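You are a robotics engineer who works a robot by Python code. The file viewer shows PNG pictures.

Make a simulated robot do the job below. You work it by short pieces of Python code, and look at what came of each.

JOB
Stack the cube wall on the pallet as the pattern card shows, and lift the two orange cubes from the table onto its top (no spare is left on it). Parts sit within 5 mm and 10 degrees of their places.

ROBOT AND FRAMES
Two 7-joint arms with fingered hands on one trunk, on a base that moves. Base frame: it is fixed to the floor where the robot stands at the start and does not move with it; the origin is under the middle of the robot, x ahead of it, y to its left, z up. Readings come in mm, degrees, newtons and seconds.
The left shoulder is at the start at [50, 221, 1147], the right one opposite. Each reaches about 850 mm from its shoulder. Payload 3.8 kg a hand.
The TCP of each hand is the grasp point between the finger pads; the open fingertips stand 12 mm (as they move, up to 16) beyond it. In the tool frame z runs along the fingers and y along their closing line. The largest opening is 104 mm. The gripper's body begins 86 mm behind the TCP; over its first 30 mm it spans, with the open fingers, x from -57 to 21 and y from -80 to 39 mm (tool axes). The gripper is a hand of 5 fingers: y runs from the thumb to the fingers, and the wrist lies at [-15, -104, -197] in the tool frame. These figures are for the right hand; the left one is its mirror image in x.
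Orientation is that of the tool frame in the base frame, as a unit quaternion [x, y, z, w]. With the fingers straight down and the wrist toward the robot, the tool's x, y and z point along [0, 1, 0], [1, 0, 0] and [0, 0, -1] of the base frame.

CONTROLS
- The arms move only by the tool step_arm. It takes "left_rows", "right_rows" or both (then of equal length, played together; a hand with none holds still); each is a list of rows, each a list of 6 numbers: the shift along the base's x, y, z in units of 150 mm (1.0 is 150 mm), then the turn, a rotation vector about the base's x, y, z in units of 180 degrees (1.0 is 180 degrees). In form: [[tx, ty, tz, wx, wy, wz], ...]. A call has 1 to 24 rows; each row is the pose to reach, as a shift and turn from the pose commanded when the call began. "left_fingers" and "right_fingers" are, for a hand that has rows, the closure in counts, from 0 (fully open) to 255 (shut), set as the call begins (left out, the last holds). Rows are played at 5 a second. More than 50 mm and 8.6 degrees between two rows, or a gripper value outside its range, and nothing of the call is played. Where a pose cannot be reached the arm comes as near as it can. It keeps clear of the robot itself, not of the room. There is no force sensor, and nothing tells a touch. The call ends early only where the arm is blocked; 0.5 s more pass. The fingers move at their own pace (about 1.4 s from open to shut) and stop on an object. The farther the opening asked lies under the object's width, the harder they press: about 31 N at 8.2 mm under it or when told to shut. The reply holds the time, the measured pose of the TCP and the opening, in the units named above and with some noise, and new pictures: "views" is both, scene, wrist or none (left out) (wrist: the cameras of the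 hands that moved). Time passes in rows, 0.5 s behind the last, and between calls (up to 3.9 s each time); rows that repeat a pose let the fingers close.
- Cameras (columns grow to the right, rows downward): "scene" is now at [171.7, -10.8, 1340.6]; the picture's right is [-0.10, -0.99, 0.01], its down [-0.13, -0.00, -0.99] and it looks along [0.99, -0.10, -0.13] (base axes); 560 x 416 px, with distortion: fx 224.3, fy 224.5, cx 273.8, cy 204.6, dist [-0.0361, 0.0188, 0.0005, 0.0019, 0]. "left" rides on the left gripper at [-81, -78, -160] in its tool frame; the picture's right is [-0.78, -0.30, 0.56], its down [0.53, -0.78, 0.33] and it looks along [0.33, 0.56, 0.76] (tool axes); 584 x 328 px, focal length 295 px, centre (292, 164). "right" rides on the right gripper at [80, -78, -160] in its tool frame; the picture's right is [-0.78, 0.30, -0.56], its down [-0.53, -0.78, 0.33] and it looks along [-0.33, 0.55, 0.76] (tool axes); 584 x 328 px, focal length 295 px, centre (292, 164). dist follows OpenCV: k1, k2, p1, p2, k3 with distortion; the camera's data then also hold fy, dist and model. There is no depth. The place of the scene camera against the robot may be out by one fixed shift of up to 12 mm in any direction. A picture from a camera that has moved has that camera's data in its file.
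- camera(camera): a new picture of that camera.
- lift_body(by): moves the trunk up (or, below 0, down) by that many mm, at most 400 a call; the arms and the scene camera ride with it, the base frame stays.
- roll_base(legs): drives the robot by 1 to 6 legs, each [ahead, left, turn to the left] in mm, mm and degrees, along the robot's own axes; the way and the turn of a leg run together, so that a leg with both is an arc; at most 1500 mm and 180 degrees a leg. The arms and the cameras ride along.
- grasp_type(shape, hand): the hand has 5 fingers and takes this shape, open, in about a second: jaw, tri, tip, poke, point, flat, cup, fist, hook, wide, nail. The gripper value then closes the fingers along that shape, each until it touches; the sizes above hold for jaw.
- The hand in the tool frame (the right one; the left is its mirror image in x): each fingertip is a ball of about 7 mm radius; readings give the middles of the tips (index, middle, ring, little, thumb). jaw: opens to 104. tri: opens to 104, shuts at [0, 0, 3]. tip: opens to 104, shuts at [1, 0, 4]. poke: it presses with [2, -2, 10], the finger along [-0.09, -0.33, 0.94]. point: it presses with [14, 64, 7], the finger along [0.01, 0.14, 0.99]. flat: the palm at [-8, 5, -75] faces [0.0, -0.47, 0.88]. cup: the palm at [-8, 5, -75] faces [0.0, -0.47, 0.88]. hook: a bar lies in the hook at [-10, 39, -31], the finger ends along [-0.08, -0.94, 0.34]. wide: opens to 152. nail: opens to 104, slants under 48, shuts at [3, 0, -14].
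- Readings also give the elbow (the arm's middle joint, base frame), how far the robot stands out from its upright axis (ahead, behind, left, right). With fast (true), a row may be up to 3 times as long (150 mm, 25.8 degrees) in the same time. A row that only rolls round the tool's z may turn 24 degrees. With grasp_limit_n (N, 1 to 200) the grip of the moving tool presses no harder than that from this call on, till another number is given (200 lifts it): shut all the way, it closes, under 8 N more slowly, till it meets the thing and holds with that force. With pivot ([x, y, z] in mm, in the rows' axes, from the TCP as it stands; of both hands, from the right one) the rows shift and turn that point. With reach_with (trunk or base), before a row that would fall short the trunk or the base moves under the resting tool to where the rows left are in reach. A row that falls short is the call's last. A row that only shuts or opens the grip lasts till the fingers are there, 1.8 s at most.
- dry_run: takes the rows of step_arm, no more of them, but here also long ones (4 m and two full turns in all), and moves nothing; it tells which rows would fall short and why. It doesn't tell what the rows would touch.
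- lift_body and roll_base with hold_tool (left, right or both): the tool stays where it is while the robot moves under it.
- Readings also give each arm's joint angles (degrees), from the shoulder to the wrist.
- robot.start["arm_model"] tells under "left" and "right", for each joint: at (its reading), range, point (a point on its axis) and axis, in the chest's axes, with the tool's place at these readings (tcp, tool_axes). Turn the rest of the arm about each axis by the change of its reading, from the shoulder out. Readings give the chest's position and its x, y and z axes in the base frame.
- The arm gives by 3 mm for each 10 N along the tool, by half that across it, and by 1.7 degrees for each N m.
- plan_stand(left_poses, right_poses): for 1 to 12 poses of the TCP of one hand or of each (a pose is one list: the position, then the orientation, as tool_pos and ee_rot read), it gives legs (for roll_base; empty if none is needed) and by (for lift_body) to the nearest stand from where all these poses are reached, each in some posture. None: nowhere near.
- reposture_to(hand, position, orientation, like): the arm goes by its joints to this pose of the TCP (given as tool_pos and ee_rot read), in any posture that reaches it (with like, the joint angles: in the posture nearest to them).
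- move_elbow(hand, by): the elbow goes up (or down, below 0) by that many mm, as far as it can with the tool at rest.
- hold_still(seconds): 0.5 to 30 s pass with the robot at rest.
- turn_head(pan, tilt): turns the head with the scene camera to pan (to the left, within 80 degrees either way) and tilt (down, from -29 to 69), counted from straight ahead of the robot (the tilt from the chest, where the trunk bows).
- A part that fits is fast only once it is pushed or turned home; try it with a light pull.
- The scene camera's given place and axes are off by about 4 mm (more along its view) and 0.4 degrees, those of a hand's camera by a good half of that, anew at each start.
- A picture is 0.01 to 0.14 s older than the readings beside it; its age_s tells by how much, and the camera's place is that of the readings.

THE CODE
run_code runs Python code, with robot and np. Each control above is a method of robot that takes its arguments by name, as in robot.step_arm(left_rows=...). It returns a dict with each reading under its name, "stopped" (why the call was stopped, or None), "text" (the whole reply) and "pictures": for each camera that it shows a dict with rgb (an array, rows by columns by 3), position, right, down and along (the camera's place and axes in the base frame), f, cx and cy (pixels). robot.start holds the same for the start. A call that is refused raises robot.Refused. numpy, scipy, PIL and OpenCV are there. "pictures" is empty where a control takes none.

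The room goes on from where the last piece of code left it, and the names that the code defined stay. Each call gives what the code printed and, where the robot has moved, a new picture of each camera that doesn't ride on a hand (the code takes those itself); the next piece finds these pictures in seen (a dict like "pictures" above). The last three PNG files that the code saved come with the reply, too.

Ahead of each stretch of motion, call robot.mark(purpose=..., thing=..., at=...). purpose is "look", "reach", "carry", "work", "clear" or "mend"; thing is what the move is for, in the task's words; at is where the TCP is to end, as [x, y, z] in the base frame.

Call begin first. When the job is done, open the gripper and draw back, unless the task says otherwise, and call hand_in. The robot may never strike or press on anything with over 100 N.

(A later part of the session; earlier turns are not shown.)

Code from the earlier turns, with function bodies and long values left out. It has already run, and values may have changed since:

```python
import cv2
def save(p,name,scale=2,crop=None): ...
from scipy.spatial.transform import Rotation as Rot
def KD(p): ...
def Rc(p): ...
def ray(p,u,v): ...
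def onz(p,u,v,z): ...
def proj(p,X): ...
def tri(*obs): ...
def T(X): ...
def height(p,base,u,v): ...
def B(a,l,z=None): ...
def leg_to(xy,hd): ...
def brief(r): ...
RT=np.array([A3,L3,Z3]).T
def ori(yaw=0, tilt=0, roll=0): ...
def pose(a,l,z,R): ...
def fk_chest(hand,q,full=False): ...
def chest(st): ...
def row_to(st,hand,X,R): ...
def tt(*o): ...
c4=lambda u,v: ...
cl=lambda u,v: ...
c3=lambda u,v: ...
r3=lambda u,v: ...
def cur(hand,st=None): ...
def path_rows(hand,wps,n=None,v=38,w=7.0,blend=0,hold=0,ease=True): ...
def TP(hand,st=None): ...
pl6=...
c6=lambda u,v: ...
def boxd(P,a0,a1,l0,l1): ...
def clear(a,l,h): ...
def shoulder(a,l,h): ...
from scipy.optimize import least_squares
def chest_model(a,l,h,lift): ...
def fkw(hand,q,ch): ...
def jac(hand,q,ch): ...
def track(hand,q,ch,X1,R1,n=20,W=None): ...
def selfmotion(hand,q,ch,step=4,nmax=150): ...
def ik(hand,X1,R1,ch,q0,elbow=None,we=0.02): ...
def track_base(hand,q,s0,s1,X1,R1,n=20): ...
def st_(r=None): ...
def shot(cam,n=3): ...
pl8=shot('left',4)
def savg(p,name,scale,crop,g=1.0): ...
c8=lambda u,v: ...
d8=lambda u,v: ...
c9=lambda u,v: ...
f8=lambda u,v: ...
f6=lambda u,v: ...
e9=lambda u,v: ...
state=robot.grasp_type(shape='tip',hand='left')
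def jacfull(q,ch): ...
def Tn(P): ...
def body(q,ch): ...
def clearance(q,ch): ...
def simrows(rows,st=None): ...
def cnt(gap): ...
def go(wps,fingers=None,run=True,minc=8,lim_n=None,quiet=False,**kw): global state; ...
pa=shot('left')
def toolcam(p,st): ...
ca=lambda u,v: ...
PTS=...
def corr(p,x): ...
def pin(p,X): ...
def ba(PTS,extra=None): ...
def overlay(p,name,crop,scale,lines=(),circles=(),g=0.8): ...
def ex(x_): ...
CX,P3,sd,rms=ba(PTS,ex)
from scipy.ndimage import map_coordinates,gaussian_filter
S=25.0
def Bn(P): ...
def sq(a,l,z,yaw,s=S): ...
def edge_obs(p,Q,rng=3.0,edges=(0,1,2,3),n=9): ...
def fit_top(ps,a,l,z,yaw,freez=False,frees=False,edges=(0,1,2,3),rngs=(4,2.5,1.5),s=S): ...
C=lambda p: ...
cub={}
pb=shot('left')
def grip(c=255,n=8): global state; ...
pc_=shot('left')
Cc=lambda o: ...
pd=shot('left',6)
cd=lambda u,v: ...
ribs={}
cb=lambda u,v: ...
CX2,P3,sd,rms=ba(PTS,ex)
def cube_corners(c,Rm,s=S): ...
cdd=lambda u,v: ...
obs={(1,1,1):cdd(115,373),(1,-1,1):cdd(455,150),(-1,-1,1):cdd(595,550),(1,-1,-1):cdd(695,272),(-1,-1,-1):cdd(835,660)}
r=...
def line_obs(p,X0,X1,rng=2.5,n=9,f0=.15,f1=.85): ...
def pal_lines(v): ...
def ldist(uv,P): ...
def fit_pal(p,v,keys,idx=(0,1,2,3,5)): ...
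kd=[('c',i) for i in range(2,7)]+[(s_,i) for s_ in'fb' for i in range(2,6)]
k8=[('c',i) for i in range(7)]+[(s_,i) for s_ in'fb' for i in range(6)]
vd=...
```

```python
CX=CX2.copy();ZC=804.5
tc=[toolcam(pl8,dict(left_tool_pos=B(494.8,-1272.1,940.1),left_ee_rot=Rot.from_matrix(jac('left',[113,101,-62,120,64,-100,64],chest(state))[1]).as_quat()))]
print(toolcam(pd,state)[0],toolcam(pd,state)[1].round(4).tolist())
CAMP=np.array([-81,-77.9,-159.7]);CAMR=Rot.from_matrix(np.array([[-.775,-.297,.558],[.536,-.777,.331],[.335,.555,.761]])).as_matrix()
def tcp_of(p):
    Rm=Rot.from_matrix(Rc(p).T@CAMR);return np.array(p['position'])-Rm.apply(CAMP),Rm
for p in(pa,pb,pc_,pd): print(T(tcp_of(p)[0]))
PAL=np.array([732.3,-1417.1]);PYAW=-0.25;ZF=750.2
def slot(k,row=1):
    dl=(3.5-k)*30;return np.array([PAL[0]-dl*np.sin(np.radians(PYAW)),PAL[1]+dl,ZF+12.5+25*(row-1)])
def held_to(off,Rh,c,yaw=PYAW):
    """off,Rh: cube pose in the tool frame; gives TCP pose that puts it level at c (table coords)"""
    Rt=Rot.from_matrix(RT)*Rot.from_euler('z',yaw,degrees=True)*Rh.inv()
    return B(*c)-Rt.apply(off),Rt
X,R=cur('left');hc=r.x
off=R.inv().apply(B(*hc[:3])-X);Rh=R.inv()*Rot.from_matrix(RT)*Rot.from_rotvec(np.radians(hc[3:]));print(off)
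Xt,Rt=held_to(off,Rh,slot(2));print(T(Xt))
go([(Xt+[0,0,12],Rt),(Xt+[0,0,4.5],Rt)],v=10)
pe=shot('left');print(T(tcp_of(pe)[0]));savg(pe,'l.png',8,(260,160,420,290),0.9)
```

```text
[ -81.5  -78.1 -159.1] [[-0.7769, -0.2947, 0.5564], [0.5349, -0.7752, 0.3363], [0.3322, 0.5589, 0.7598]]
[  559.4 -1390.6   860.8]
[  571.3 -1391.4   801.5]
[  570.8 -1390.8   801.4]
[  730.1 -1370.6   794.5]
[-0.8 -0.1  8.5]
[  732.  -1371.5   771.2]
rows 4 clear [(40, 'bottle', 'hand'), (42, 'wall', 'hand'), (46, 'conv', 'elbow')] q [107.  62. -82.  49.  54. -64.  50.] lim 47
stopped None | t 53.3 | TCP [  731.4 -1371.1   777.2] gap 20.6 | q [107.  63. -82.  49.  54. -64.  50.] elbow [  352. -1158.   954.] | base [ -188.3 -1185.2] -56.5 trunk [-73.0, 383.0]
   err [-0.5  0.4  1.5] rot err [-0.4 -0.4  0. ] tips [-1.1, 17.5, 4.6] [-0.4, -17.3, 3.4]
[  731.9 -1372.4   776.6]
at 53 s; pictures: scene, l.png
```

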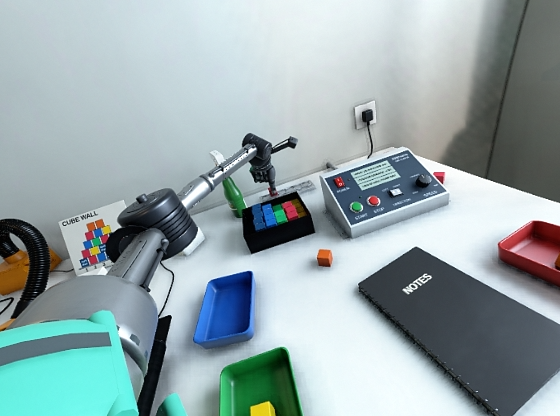

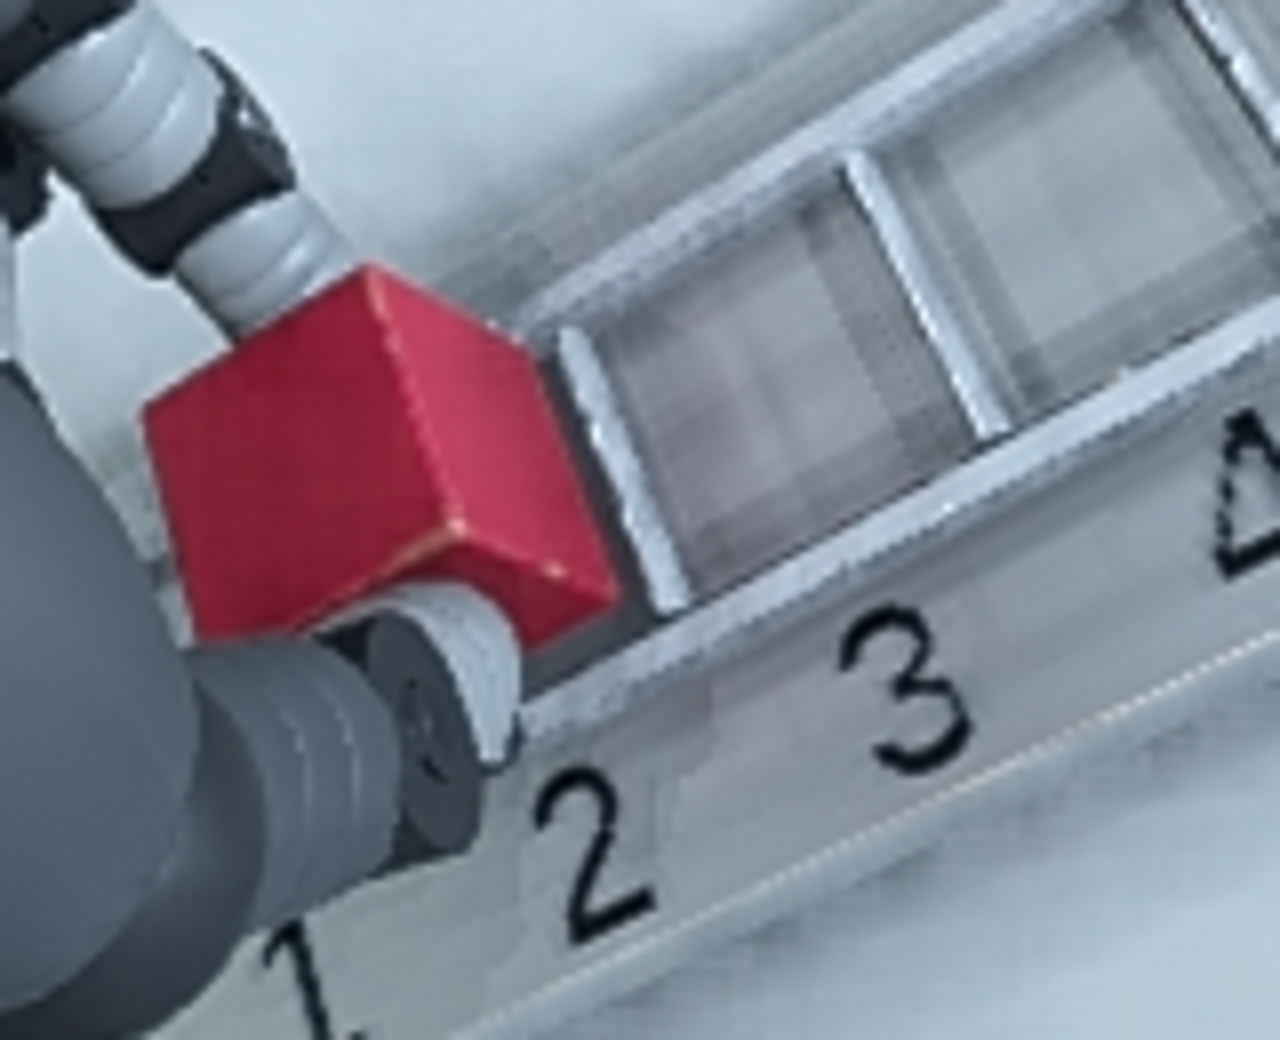

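```python
def sil_obs(p,X0,X1,cen,rng,f0=.12,f1=.88,n=9):
    img=p['rgb'].astype(float);a_,b_=pin(p,[X0,X1]);t=(b_-a_)/np.linalg.norm(b_-a_);nr=np.array([t[1],-t[0]]);out=[]
    if nr@(a_-cen)<0: nr=-nr
    for f in np.linspace(f0,f1,n):
        P=a_+(b_-a_)*f
        if not(4<P[0]<579 and 4<P[1]<323): continue
        ss=np.arange(-rng-1.5,rng+1.51,.2);Q=(P+np.outer(ss,nr)).T[::-1]
        c=np.stack([map_coordinates(img[...,k],Q,order=1) for k in range(3)],1)
        ch=c-c.mean(1,keepdims=True)*.85
        d=ch[0]-ch[-1];nd=np.linalg.norm(d)
        if nd<14: continue
        m=(ch-ch[-1])@d/nd**2;k=np.argmax(m<.5)
        if k==0: continue
        s0=ss[k-1]+.2*(m[k-1]-.5)/(m[k-1]-m[k])
        if abs(s0)<=rng: out.append(P+nr*s0)
    return out
# edges in hand-aligned cube axes: x forward (to index), y left, z up
HE=[((1,1,1),(1,-1,1),.1,.9),((1,-1,1),(1,-1,-1),.15,.85),((1,-1,-1),(-1,-1,-1),.1,.9),((-1,-1,-1),(-1,1,-1),.08,.3),((1,1,1),(-1,1,1),.1,.7)]
def fit_held(p,off0,Rh0,show=None,hs=12.35):
    """returns cube pose in tool frame (of the picture's own TCP)"""
    Xp,Rp_=tcp_of(p);pc=C(p);v=np.zeros(6)
    def cor(v,k): return Xp+Rp_.apply(off0+v[:3]+(Rh0*Rot.from_rotvec(np.radians(v[3:]))).apply(np.array(k)*hs))
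    for rng in(6,3,2):
        cen=pin(pc,cor(v,(0,0,0)))[0]
        ob=[sil_obs(pc,cor(v,a_),cor(v,b_),cen,rng,f0,f1) for a_,b_,f0,f1 in HE]
        def f(w):
            r=[ldist(pin(pc,[cor(w,e[0]),cor(w,e[1])]),o) for e,o in zip(HE,ob) if o]
            return np.concatenate(r+[[(off0[1]+w[1]-YH)*1.2],w[:3]*.02,w[3:]*.05])
        r=least_squares(f,v,loss='soft_l1',f_scale=.3);v=r.x
    off=off0+v[:3];Rh=Rh0*Rot.from_rotvec(np.radians(v[3:]))
    Rw=(Rot.from_matrix(RT).inv()*Rp_*Rh).as_rotvec()
    print('held off',off,'centre',T(Xp+Rp_.apply(off)),'rot',np.degrees(Rw),'res',round(float(np.median(np.abs(r.fun))),2),[len(o) for o in ob])
    lines=[(pin(pc,[cor(v,e[0]),cor(v,e[1])]),(255,255,0)) for e in HE]
    return off,Rh,lines
YH=0.0
for p in(pc_,pd,pe): o_,Rh_,ln=fit_held(p,off,Rh)
ve,e,_=fit_pal(C(pe),[732,-1417,753,0,30,33],kd);print(ve,e)
overlay(C(pe),'l.png',(260,160,420,290),8,ln+[(pin(C(pe),l_),(255,0,0)) for l_ in pal_lines(ve).values()],g=1)
```

```text
held off [-0.4  0.   5.1] centre [  570.4 -1391.3   796.4] rot [ -9.1 -18.9 -90.7] res 0.4 [9, 3, 1, 6, 9]
held off [ 0.9 -0.3  9. ] centre [  730.6 -1369.7   785.5] rot [-0.9  0.2 -1. ] res 0.05 [9, 9, 9, 9, 9]
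held off [ 0.4 -0.8  8.1] centre [  731.7 -1371.9   768.5] rot [-1.2  0.5 -0.5] res 0.07 [9, 9, 9, 9, 9]
[  731.8 -1417.    753.     -0.3    30.     33.3] 0.09
at 53 s; pictures: l.png
```

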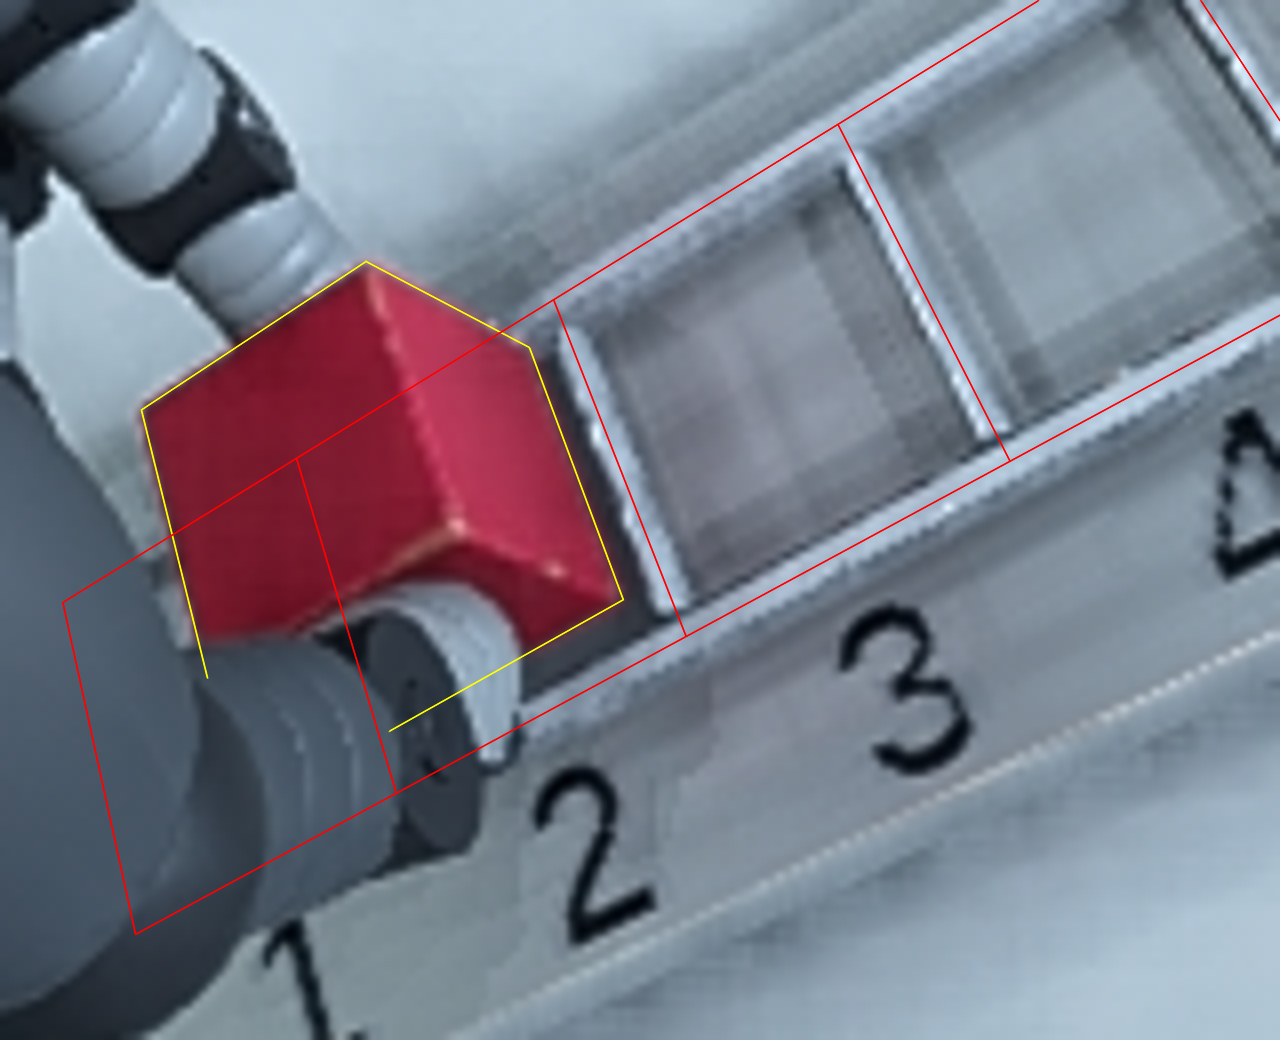

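```python
def nudge(da,dl,dz,n=2,rv=(0,0,0),fingers=None,hold=0):
    global state
    d=RT@np.array([da,dl,dz],float)/150;w=RT@np.array(rv,float)/180
    fr_=[1] if n==1 else ([.65,1] if n==2 else np.sin(np.linspace(0,np.pi/2,n+1)[1:]))
    rows=[(d*f).tolist()+(w*f).tolist() for f in fr_];rows+=[rows[-1]]*hold
    a=dict(left_rows=rows)
    if fingers is not None: a['left_fingers']=fingers
    state=robot.step_arm(**a);st_()
nudge(0.2,0,-5.5)
pf=shot('left');print(T(tcp_of(pf)[0]));o_,Rh_,ln=fit_held(pf,off,Rh);vf,e,_=fit_pal(C(pf),[732,-1417,753,0,30,33],kd);print(vf,e,state['left_fingertips'])
savg(pf,'l.png',8,(260,160,420,290),0.9)
```

```text
stopped None | t 53.8 | TCP [  731.2 -1372.4   773.9] gap 20.6 | q [106.  63. -82.  50.  54. -63.  51.] elbow [  354. -1160.   956.] | base [ -188.3 -1185.2] -56.5 trunk [-73.0, 383.0]
[  731.9 -1371.4   773.1]
held off [-0.2 -1.3  7. ] centre [  731.1 -1371.5   766. ] rot [-1.6  0.6 -0.2] res 0.1 [9, 9, 9, 9, 9]
[  732.3 -1415.9   752.7    -0.2    30.     33.3] 0.1 [[-1.1, 17.5, 4.6], [8.5, -2.5, -59.3], [26.4, -4.9, -65.7], [37.2, -6.0, -70.3], [-0.4, -17.3, 3.4]]
at 54 s; pictures: scene, l.png
```

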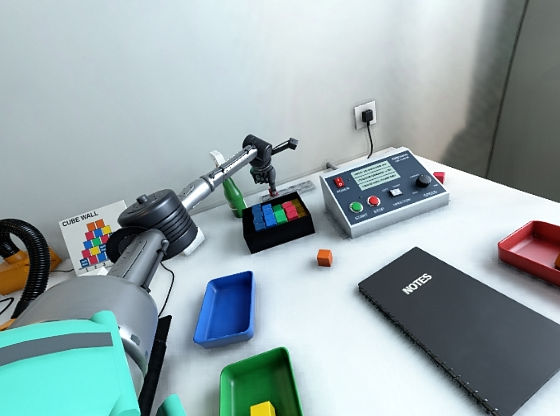

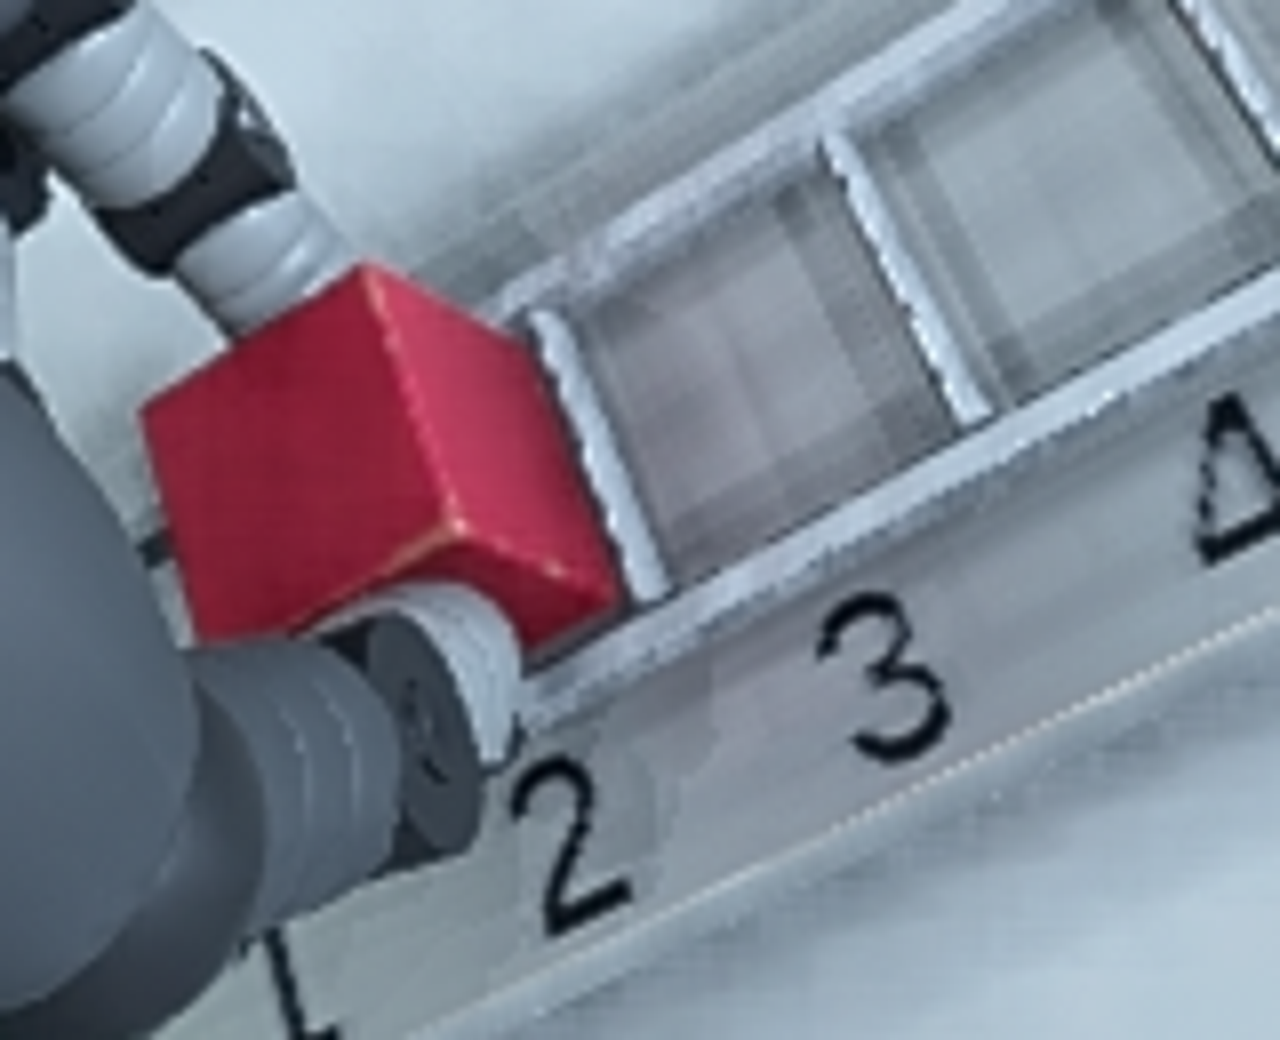

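```python
robot.mark(purpose='clear',thing='red cube in pocket 2',at=B(728,-1371,815).tolist())
def release(up=38,back=0,gap=35):
    global state
    z=lambda h,b=0:(RT@np.array([-b,0,h])/150).tolist()+[0,0,0]
    state=robot.step_arm(left_rows=[z(0),z(0),z(6),z(up*.6),z(up,back)],left_fingers=cnt(gap));st_()
release()
pg=shot('left');savg(pg,'l.png',6,(280,150,480,310),0.9)
vg,e,_=fit_pal(C(pg),[732,-1417,753,0,30,33],kd);print(vg,e)
print(fit_top(C(pg),732,-1372,776,0,freez=True))
```

```text
stopped None | t 56.2 | TCP [  731.8 -1372.3   808. ] gap 34.7 | q [112.  62. -84.  48.  55. -66.  48.] elbow [  353. -1162.   971.] | base [ -188.3 -1185.2] -56.5 trunk [-73.0, 383.0]
[  731.8 -1416.7   752.4    -0.4    30.     33.2] 0.07
(array([  730.1, -1373.3,   780.4,    -0.2,    25. ]), 0.03, [[3, 0, 9, 5]])
at 56 s; pictures: scene, l.png
```

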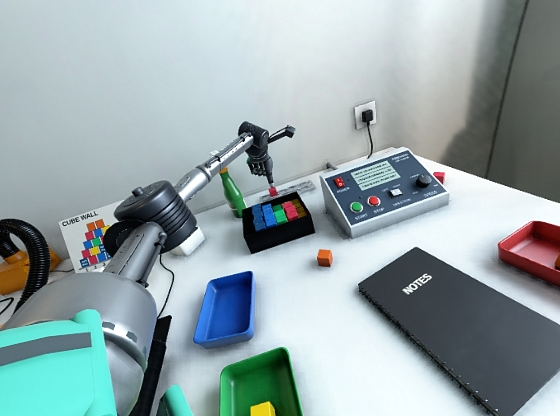

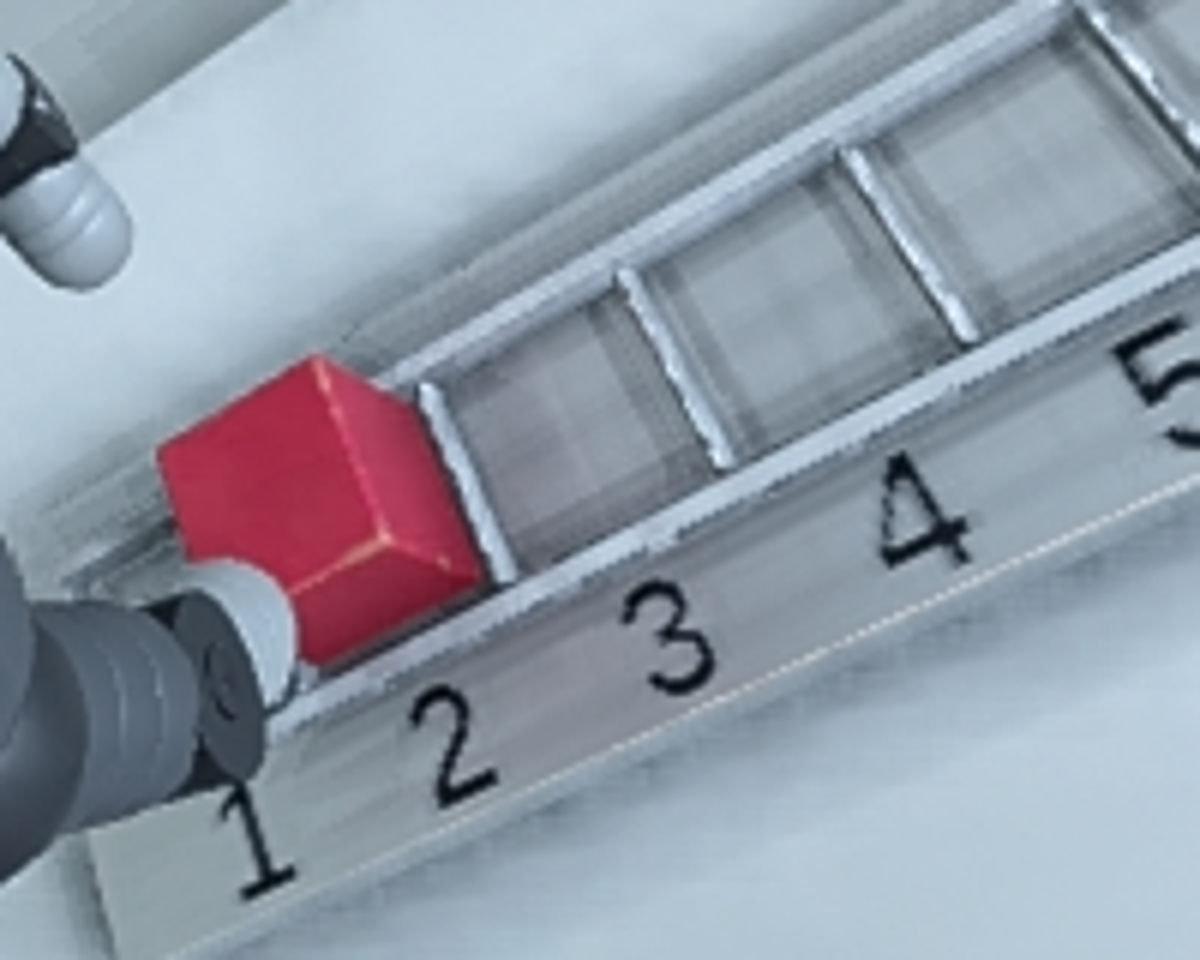

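```python
import itertools
KS=list(itertools.product((-1,1),repeat=3))
def fit_rest(p,a,l,z,yaw,idx=(0,1,3),rngs=(5,3,2),others=(),hs=12.35):
    """silhouette fit of a level cube with centre (a,l,z); p is a corrected picture"""
    v=np.array([a,l,z,yaw],float);idx=list(idx)
    def cs(v):
        Rm=RT@Rot.from_euler('z',v[3],degrees=True).as_matrix();return B(*v[:3])+np.array(KS)*hs@Rm.T
    for rng in rngs:
        Cn=cs(v);uv=pin(p,Cn);h=cv2.convexHull(uv.astype(np.float32),returnPoints=False)[:,0];cen=uv.mean(0)
        dist=np.linalg.norm(B(*v[:3])-p['position'])
        occ=[cv2.convexHull(pin(p,cs(o)).astype(np.float32)) for o in others if np.linalg.norm(B(*o[:3])-p['position'])<dist]
        E=[(h[i],h[(i+1)%len(h)]) for i in range(len(h))]
        ob=[[P for P in sil_obs(p,Cn[i],Cn[j],cen,rng) if all(cv2.pointPolygonTest(o,tuple(map(float,P)),True)<-2 for o in occ)] for i,j in E]
        def f(w):
            vv=v.copy();vv[idx]=w;u=pin(p,cs(vv))
            return np.concatenate([ldist(u[[i,j]],o) for (i,j),o in zip(E,ob) if o]+[(w-v[idx])*.03])
        r=least_squares(f,v[idx],loss='cauchy',f_scale=.3);v[idx]=r.x
    return v,round(float(np.median(np.abs(r.fun))),2),[len(o) for o in ob],(pin(p,cs(v))[h],(255,255,0))
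print(fit_rest(C(pg),732,-1372,763,0,idx=(0,1,2,3))[:3],fit_rest(C(pg),732,-1372,763,0)[:3])
for k in list(cub):
    ps_=[C(pl8),C(pl6)]+([C(pa)] if k[0] in'GR' or k in('B1','B2') else [])
    cub[k]=fit_top(ps_,cub[k][0],cub[k][1],ZC,cub[k][3])[0];print(k,cub[k][[0,1,3]],end='; ')
print()
del cub['R4']
def tip_to(P,R,i=4): return B(*P)-R.apply(state['left_fingertips'][i])
Rd=ori(-90,6,0);a,l=cub['B4'][:2];zt=ZC+7
X,R=cur('left');a0,l0,z0=T(X)
P0=(a,l+6,zt-3);P1=(a+2,l+6-28,zt-3)
wp=[(B(a0-15,l0,838),R),(tip_to((a+10,l+6,zt+22),Rd),Rd),(tip_to((a,l+6,zt+7),Rd),Rd)]
robot.mark(purpose='reach',thing='rear blue cube in the box',at=wp[-1][0].tolist())
go(wp,blend=15,v=32,run=False)
```

```text
(array([  730.4, -1372.9,   767.6,     0.4]), 0.13, [9, 5, 7, 9, 9, 9]) (array([  732.1, -1371.4,   763. ,     0.1]), 0.16, [9, 6, 8, 9, 9, 9])
N1 [  487.3 -1301.9    -2.1]; N2 [  514.5 -1300.1    -1.9]; N3 [  541.1 -1304.2    -1.9]; N4 [  568.  -1302.      0.9]; N5 [  594.6 -1304.3    -0.9]; B1 [  487.9 -1331.5    -2.1]; B2 [  515.8 -1332.3    -0.9]; B3 [  542.7 -1332.7    -0.2]; B4 [  571.6 -1333.4    -2.3]; G1 [  487.9 -1359.2    -1.3]; G2 [  515.9 -1359.5     1.5]; R1 [  488.9 -1388.      0.4]; R2 [  516.8 -1391.      0.4]; R3 [  544.6 -1388.3    -0.8]; R4 [  572.2 -1390.9    -1.8]; 
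rows 16 clear [(21, 'head', 'wrist'), (34, 'neck', 'hand'), (39, 'box', 'hand')] q [108.  88. -79.  73. 121. -69. -52.] lim 43
at 56 s; pictures: scene
```

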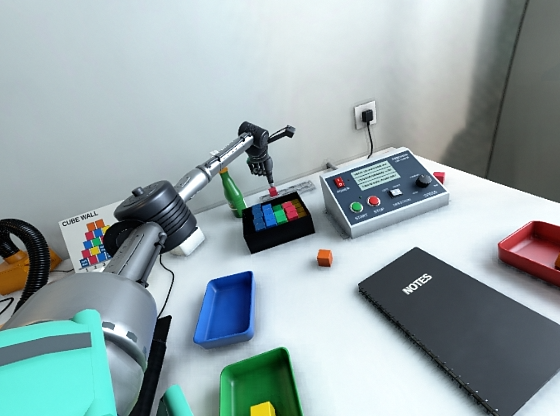

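```python
go(wp,blend=15,v=32)
ph=shot('left')
for k in('R3','R2','G2','G1','B2','B3','B4'):
    print(k,fit_top(C(ph),*cub[k][:4])[0][[0,1,3]]-cub[k][[0,1,3]],fit_top([C(ph),C(pl8)],*cub[k][:4],freez=True)[0][2].round(1))
X,R=cur('left');print('thumb',T(X+R.apply(state['left_fingertips'][4])),'index',T(X+R.apply(state['left_fingertips'][0])),T(tcp_of(ph)[0]))
savg(ph,'l.png',5,(230,100,500,328),0.8)
```

```text
rows 16 clear [(21, 'head', 'wrist'), (34, 'neck', 'hand'), (39, 'box', 'hand')] q [108.  88. -79.  73. 121. -69. -52.] lim 43
stopped None | t 59.7 | TCP [  571.  -1351.9   825.2] gap 34.7 | q [103.  88. -73.  74. 120. -69. -52.] elbow [  325. -1030.   970.] | base [ -188.3 -1185.2] -56.5 trunk [-73.0, 383.0]
   err [-0.8  1.7  1.1] rot err [-0.1  0.1  0. ] tips [-0.6, 25.2, 3.8] [-0.2, -26.7, 2.8]
R3 [-0.6  0.4 -0. ] 804.6
R2 [-0.6  0.4 -0.2] 804.6
G2 [-0.4  0.2  0. ] 804.9
G1 [-0.2  0.2  0.2] 804.9
B2 [-0.5  0.  -0. ] 805.1
B3 [-0.2  0.1  0.7] 804.8
B4 [-1.5  0.  -0.8] 804.9
thumb [  570.7 -1325.6   819.6] index [  570.4 -1377.3   824.1] [  570.8 -1352.6   824.6]
at 60 s; pictures: scene, l.png
```

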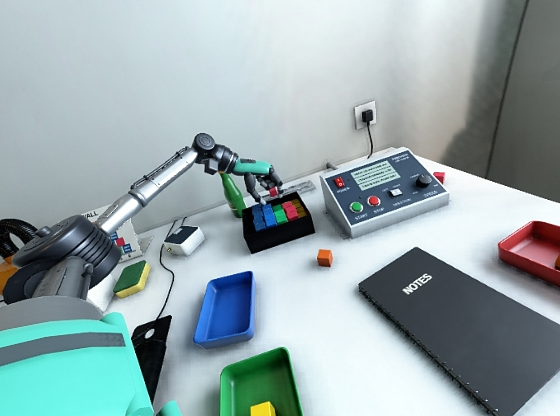

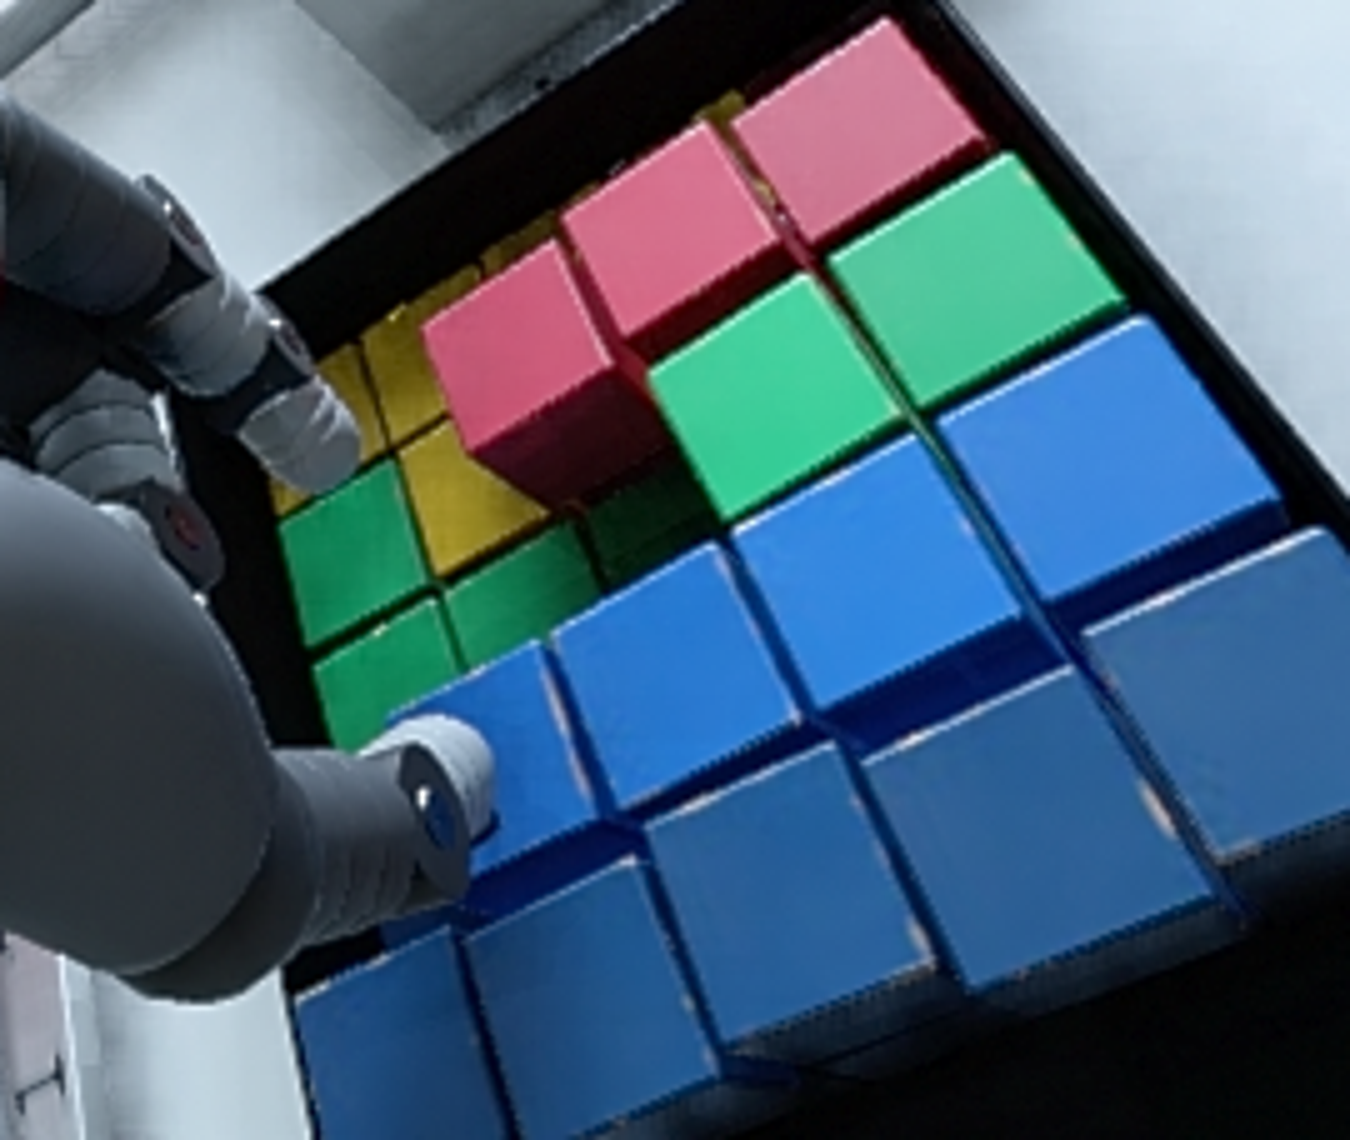

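```python
def rel(pts,fingers=None,lim_n=None):
    global state
    rows=[(RT@np.array(p,float)/150).tolist()+[0,0,0] for p in pts];a=dict(left_rows=rows)
    if fingers is not None: a['left_fingers']=fingers
    if lim_n is not None: a['grasp_limit_n']=lim_n
    state=robot.step_arm(**a);st_();X,R=cur('left')
    print('   thumb',T(X+R.apply(state['left_fingertips'][4])),state['left_fingertips'][4],'index',T(X+R.apply(state['left_fingertips'][0])))
robot.mark(purpose='work',thing='rear blue cube, slide it free',at=B(573,-1381,814).tolist())
rel([(0,-1,-7),(0,-1.5,-10.8),(0.5,-4.5,-10.8),(1,-11,-10.8),(1.5,-18,-10.8),(2,-25,-10.8),(2,-29,-10.8)])
pi_=shot('left');savg(pi_,'l.png',5,(230,100,500,328),0.8)
```

```text
stopped None | t 61.6 | TCP [  572.4 -1382.1   815.4] gap 31.3 | q [102.  84. -73.  71. 119. -67. -51.] elbow [  332. -1053.   966.] | base [ -188.3 -1185.1] -56.5 trunk [-73.0, 383.0]
   thumb [  573.  -1358.5   809.9] [0.7, -24.1, 3.0] index [  571.9 -1407.6   814.3]
at 62 s; pictures: scene, l.png
```

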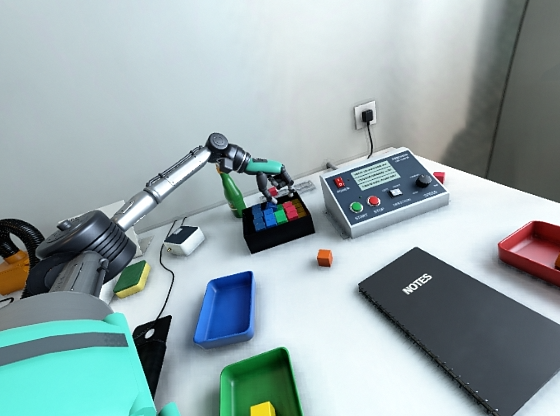

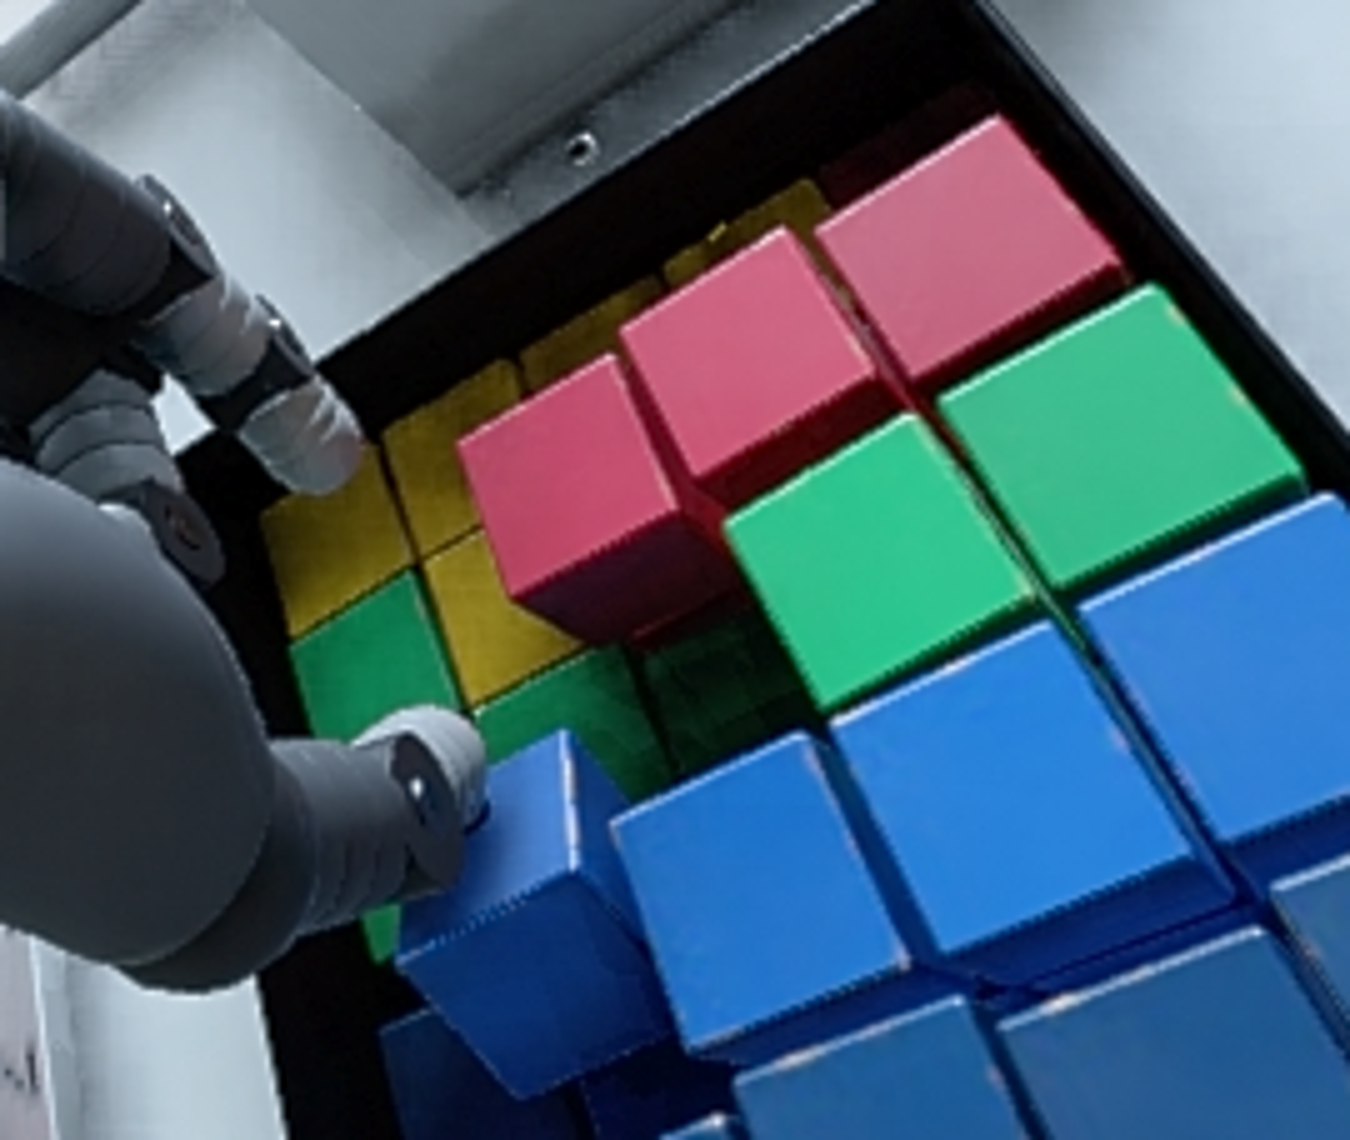

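```python
def pnp(p,obs,v0,prior=None):
    def f(v):
        Rm=RT@Rot.from_rotvec(np.radians(v[3:])).as_matrix();c=B(*v[:3])
        r=[pin(p,c+Rm@(np.array(k)*12.4))[0]-uv for k,uv in obs.items()]
        if prior is not None: r.append([( (c+(np.array(KS)*12.5)@Rm.T)[:,2].min()-prior)*1.0])
        return np.concatenate(r)
    r=least_squares(f,v0);return r.x,r.fun
ci=lambda u,v:np.array([230+u/5-.5,100+v/5-.5])
v,e=pnp(C(pi_),{(-1,-1,1):ci(566,728),(-1,1,1):ci(575,868),(1,1,1):ci(398,963),(1,1,-1):ci(522,1098)},[572,-1345,796,25,0,0],779.8);print(v,e)
Rm=Rot.from_rotvec(np.radians(v[3:])).as_matrix()
for k in KS: print(k,v[:3]+Rm@np.array(k)*12.5)
ps=shot('scene',3);save(ps,'a.png',14,(235,150,325,240))
savg(pi_,'l.png',10,(280,220,400,328),0.5)
```

```text
[  571.5 -1343.3   796.7    33.8     0.1     0.8] [ 0.1 -0.8  0.3  0.2 -0.8 -0.   0.3  0.5 -0.4]
(-1, -1, -1) [  559.  -1346.9   779.4]
(-1, -1, 1) [  559.2 -1360.8   800.2]
(-1, 1, -1) [  558.7 -1326.2   793.3]
(-1, 1, 1) [  558.9 -1340.    814.1]
(1, -1, -1) [  584.  -1346.6   779.4]
(1, -1, 1) [  584.2 -1360.5   800.2]
(1, 1, -1) [  583.7 -1325.8   793.3]
(1, 1, 1) [  583.9 -1339.7   814.1]
at 62 s; pictures: a.png, l.png
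```

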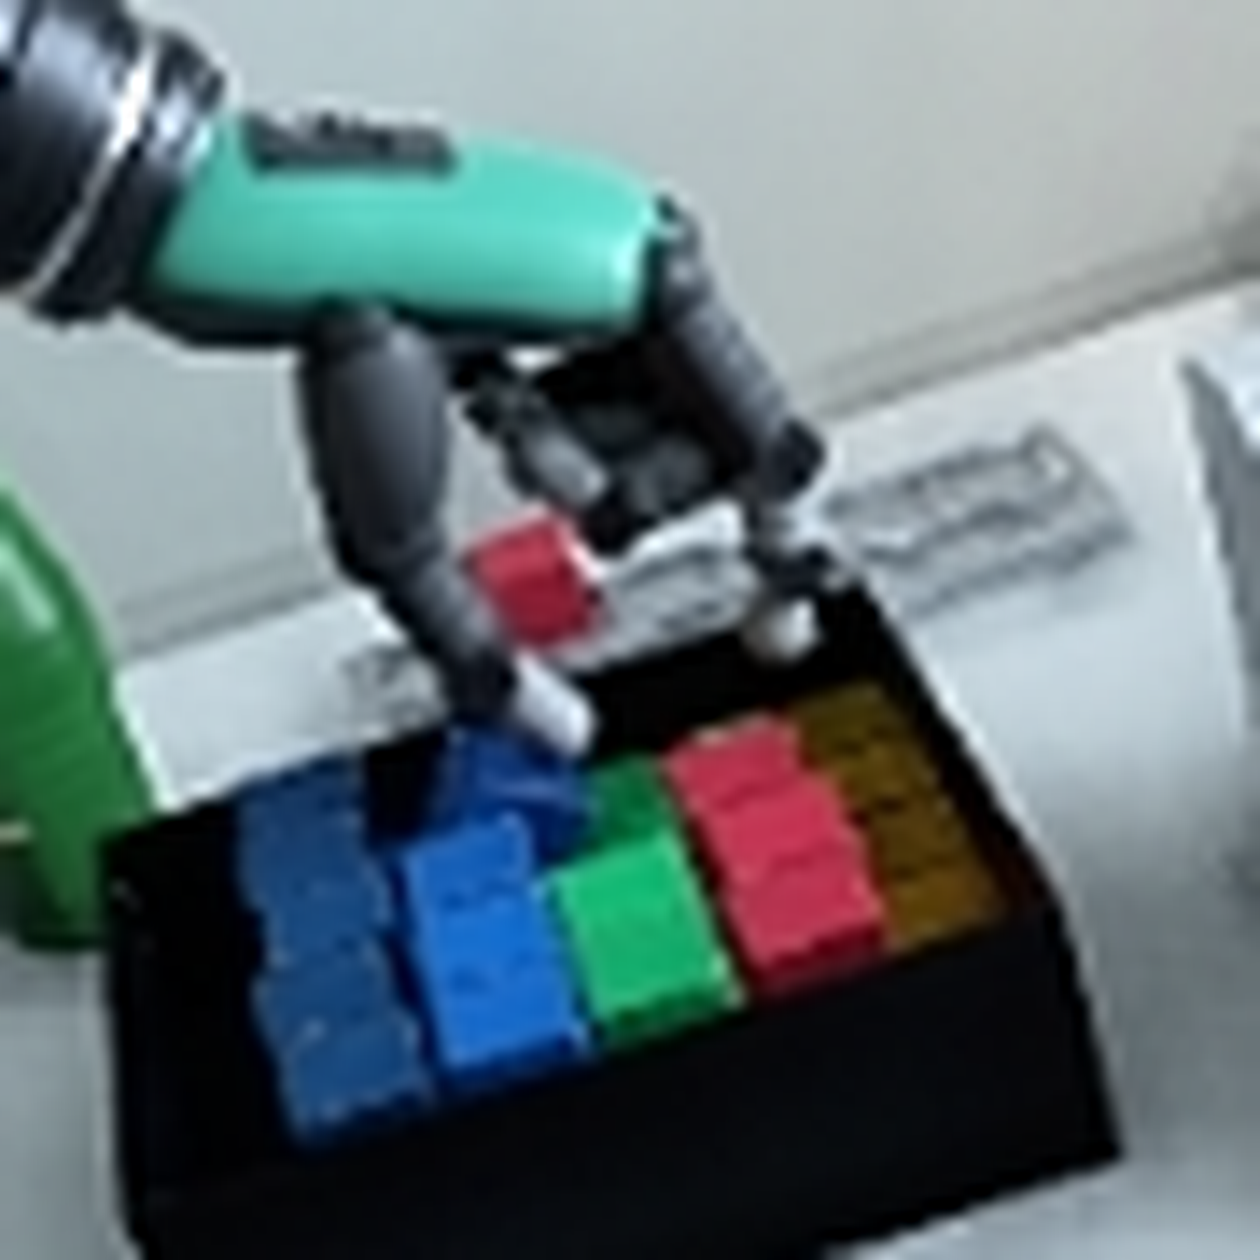

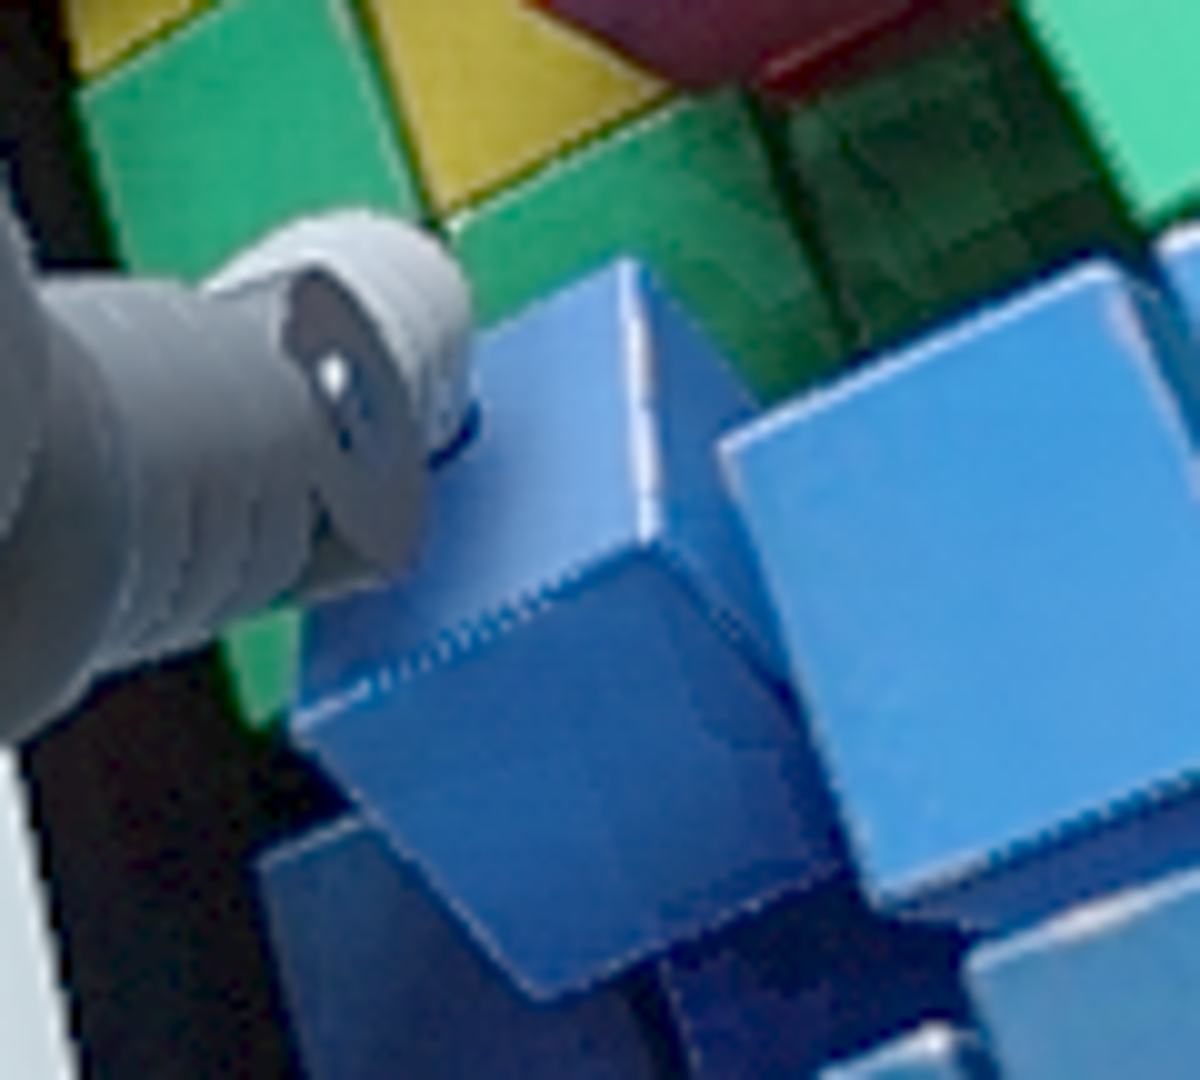

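```python
robot.mark(purpose='mend',thing='rear blue cube, lay it flat again',at=B(572,-1358,828).tolist())
rel([(0,5,1.5),(0,11,3),(0,17,3.5),(0,22,4),(0,24,7),(0,24,13)])
pj=shot('left');savg(pj,'l.png',5,(230,100,500,328),0.8)
for k in('B4','B3','N3','N4','G2','R3'):
    print(k,fit_top(C(pj),*cub[k][:4]),cub[k])
```

```text
stopped None | t 63.4 | TCP [  574.  -1357.9   826.3] gap 35.0 | q [102.  87. -72.  72. 120. -69. -52.] elbow [  327. -1036.   971.] | base [ -188.3 -1185.1] -56.5 trunk [-74.0, 383.0]
   thumb [  573.7 -1331.9   821.7] [-0.2, -26.4, 1.8] index [  573.5 -1383.4   825.2]
B4 (array([  571.9, -1330.8,   804.5,    -3.7,    25. ]), 0.13, [[9, 4, 0, 9]]) [  571.6 -1333.4   804.5    -2.3    25. ]
B3 (array([  544.4, -1333.9,   804.5,    -1.2,    25. ]), 0.09, [[9, 9, 9, 9]]) [  542.7 -1332.7   804.5    -0.2    25. ]
N3 (array([  542. , -1305.1,   804.5,    -1.8,    25. ]), 0.09, [[9, 9, 9, 9]]) [  541.1 -1304.2   804.5    -1.9    25. ]
N4 (array([  568.9, -1300.8,   804.5,    -0.8,    25. ]), 0.11, [[9, 8, 4, 0]]) [  568.  -1302.    804.5     0.9    25. ]
G2 (array([  516.2, -1359.8,   804.5,     2. ,    25. ]), 0.09, [[9, 9, 9, 9]]) [  515.9 -1359.5   804.5     1.5    25. ]
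R3 (array([  545.2, -1389.2,   804.5,    -1.7,    25. ]), 0.15, [[9, 9, 9, 9]]) [  544.6 -1388.3   804.5    -0.8    25. ]
at 63 s; pictures: scene, l.png
```

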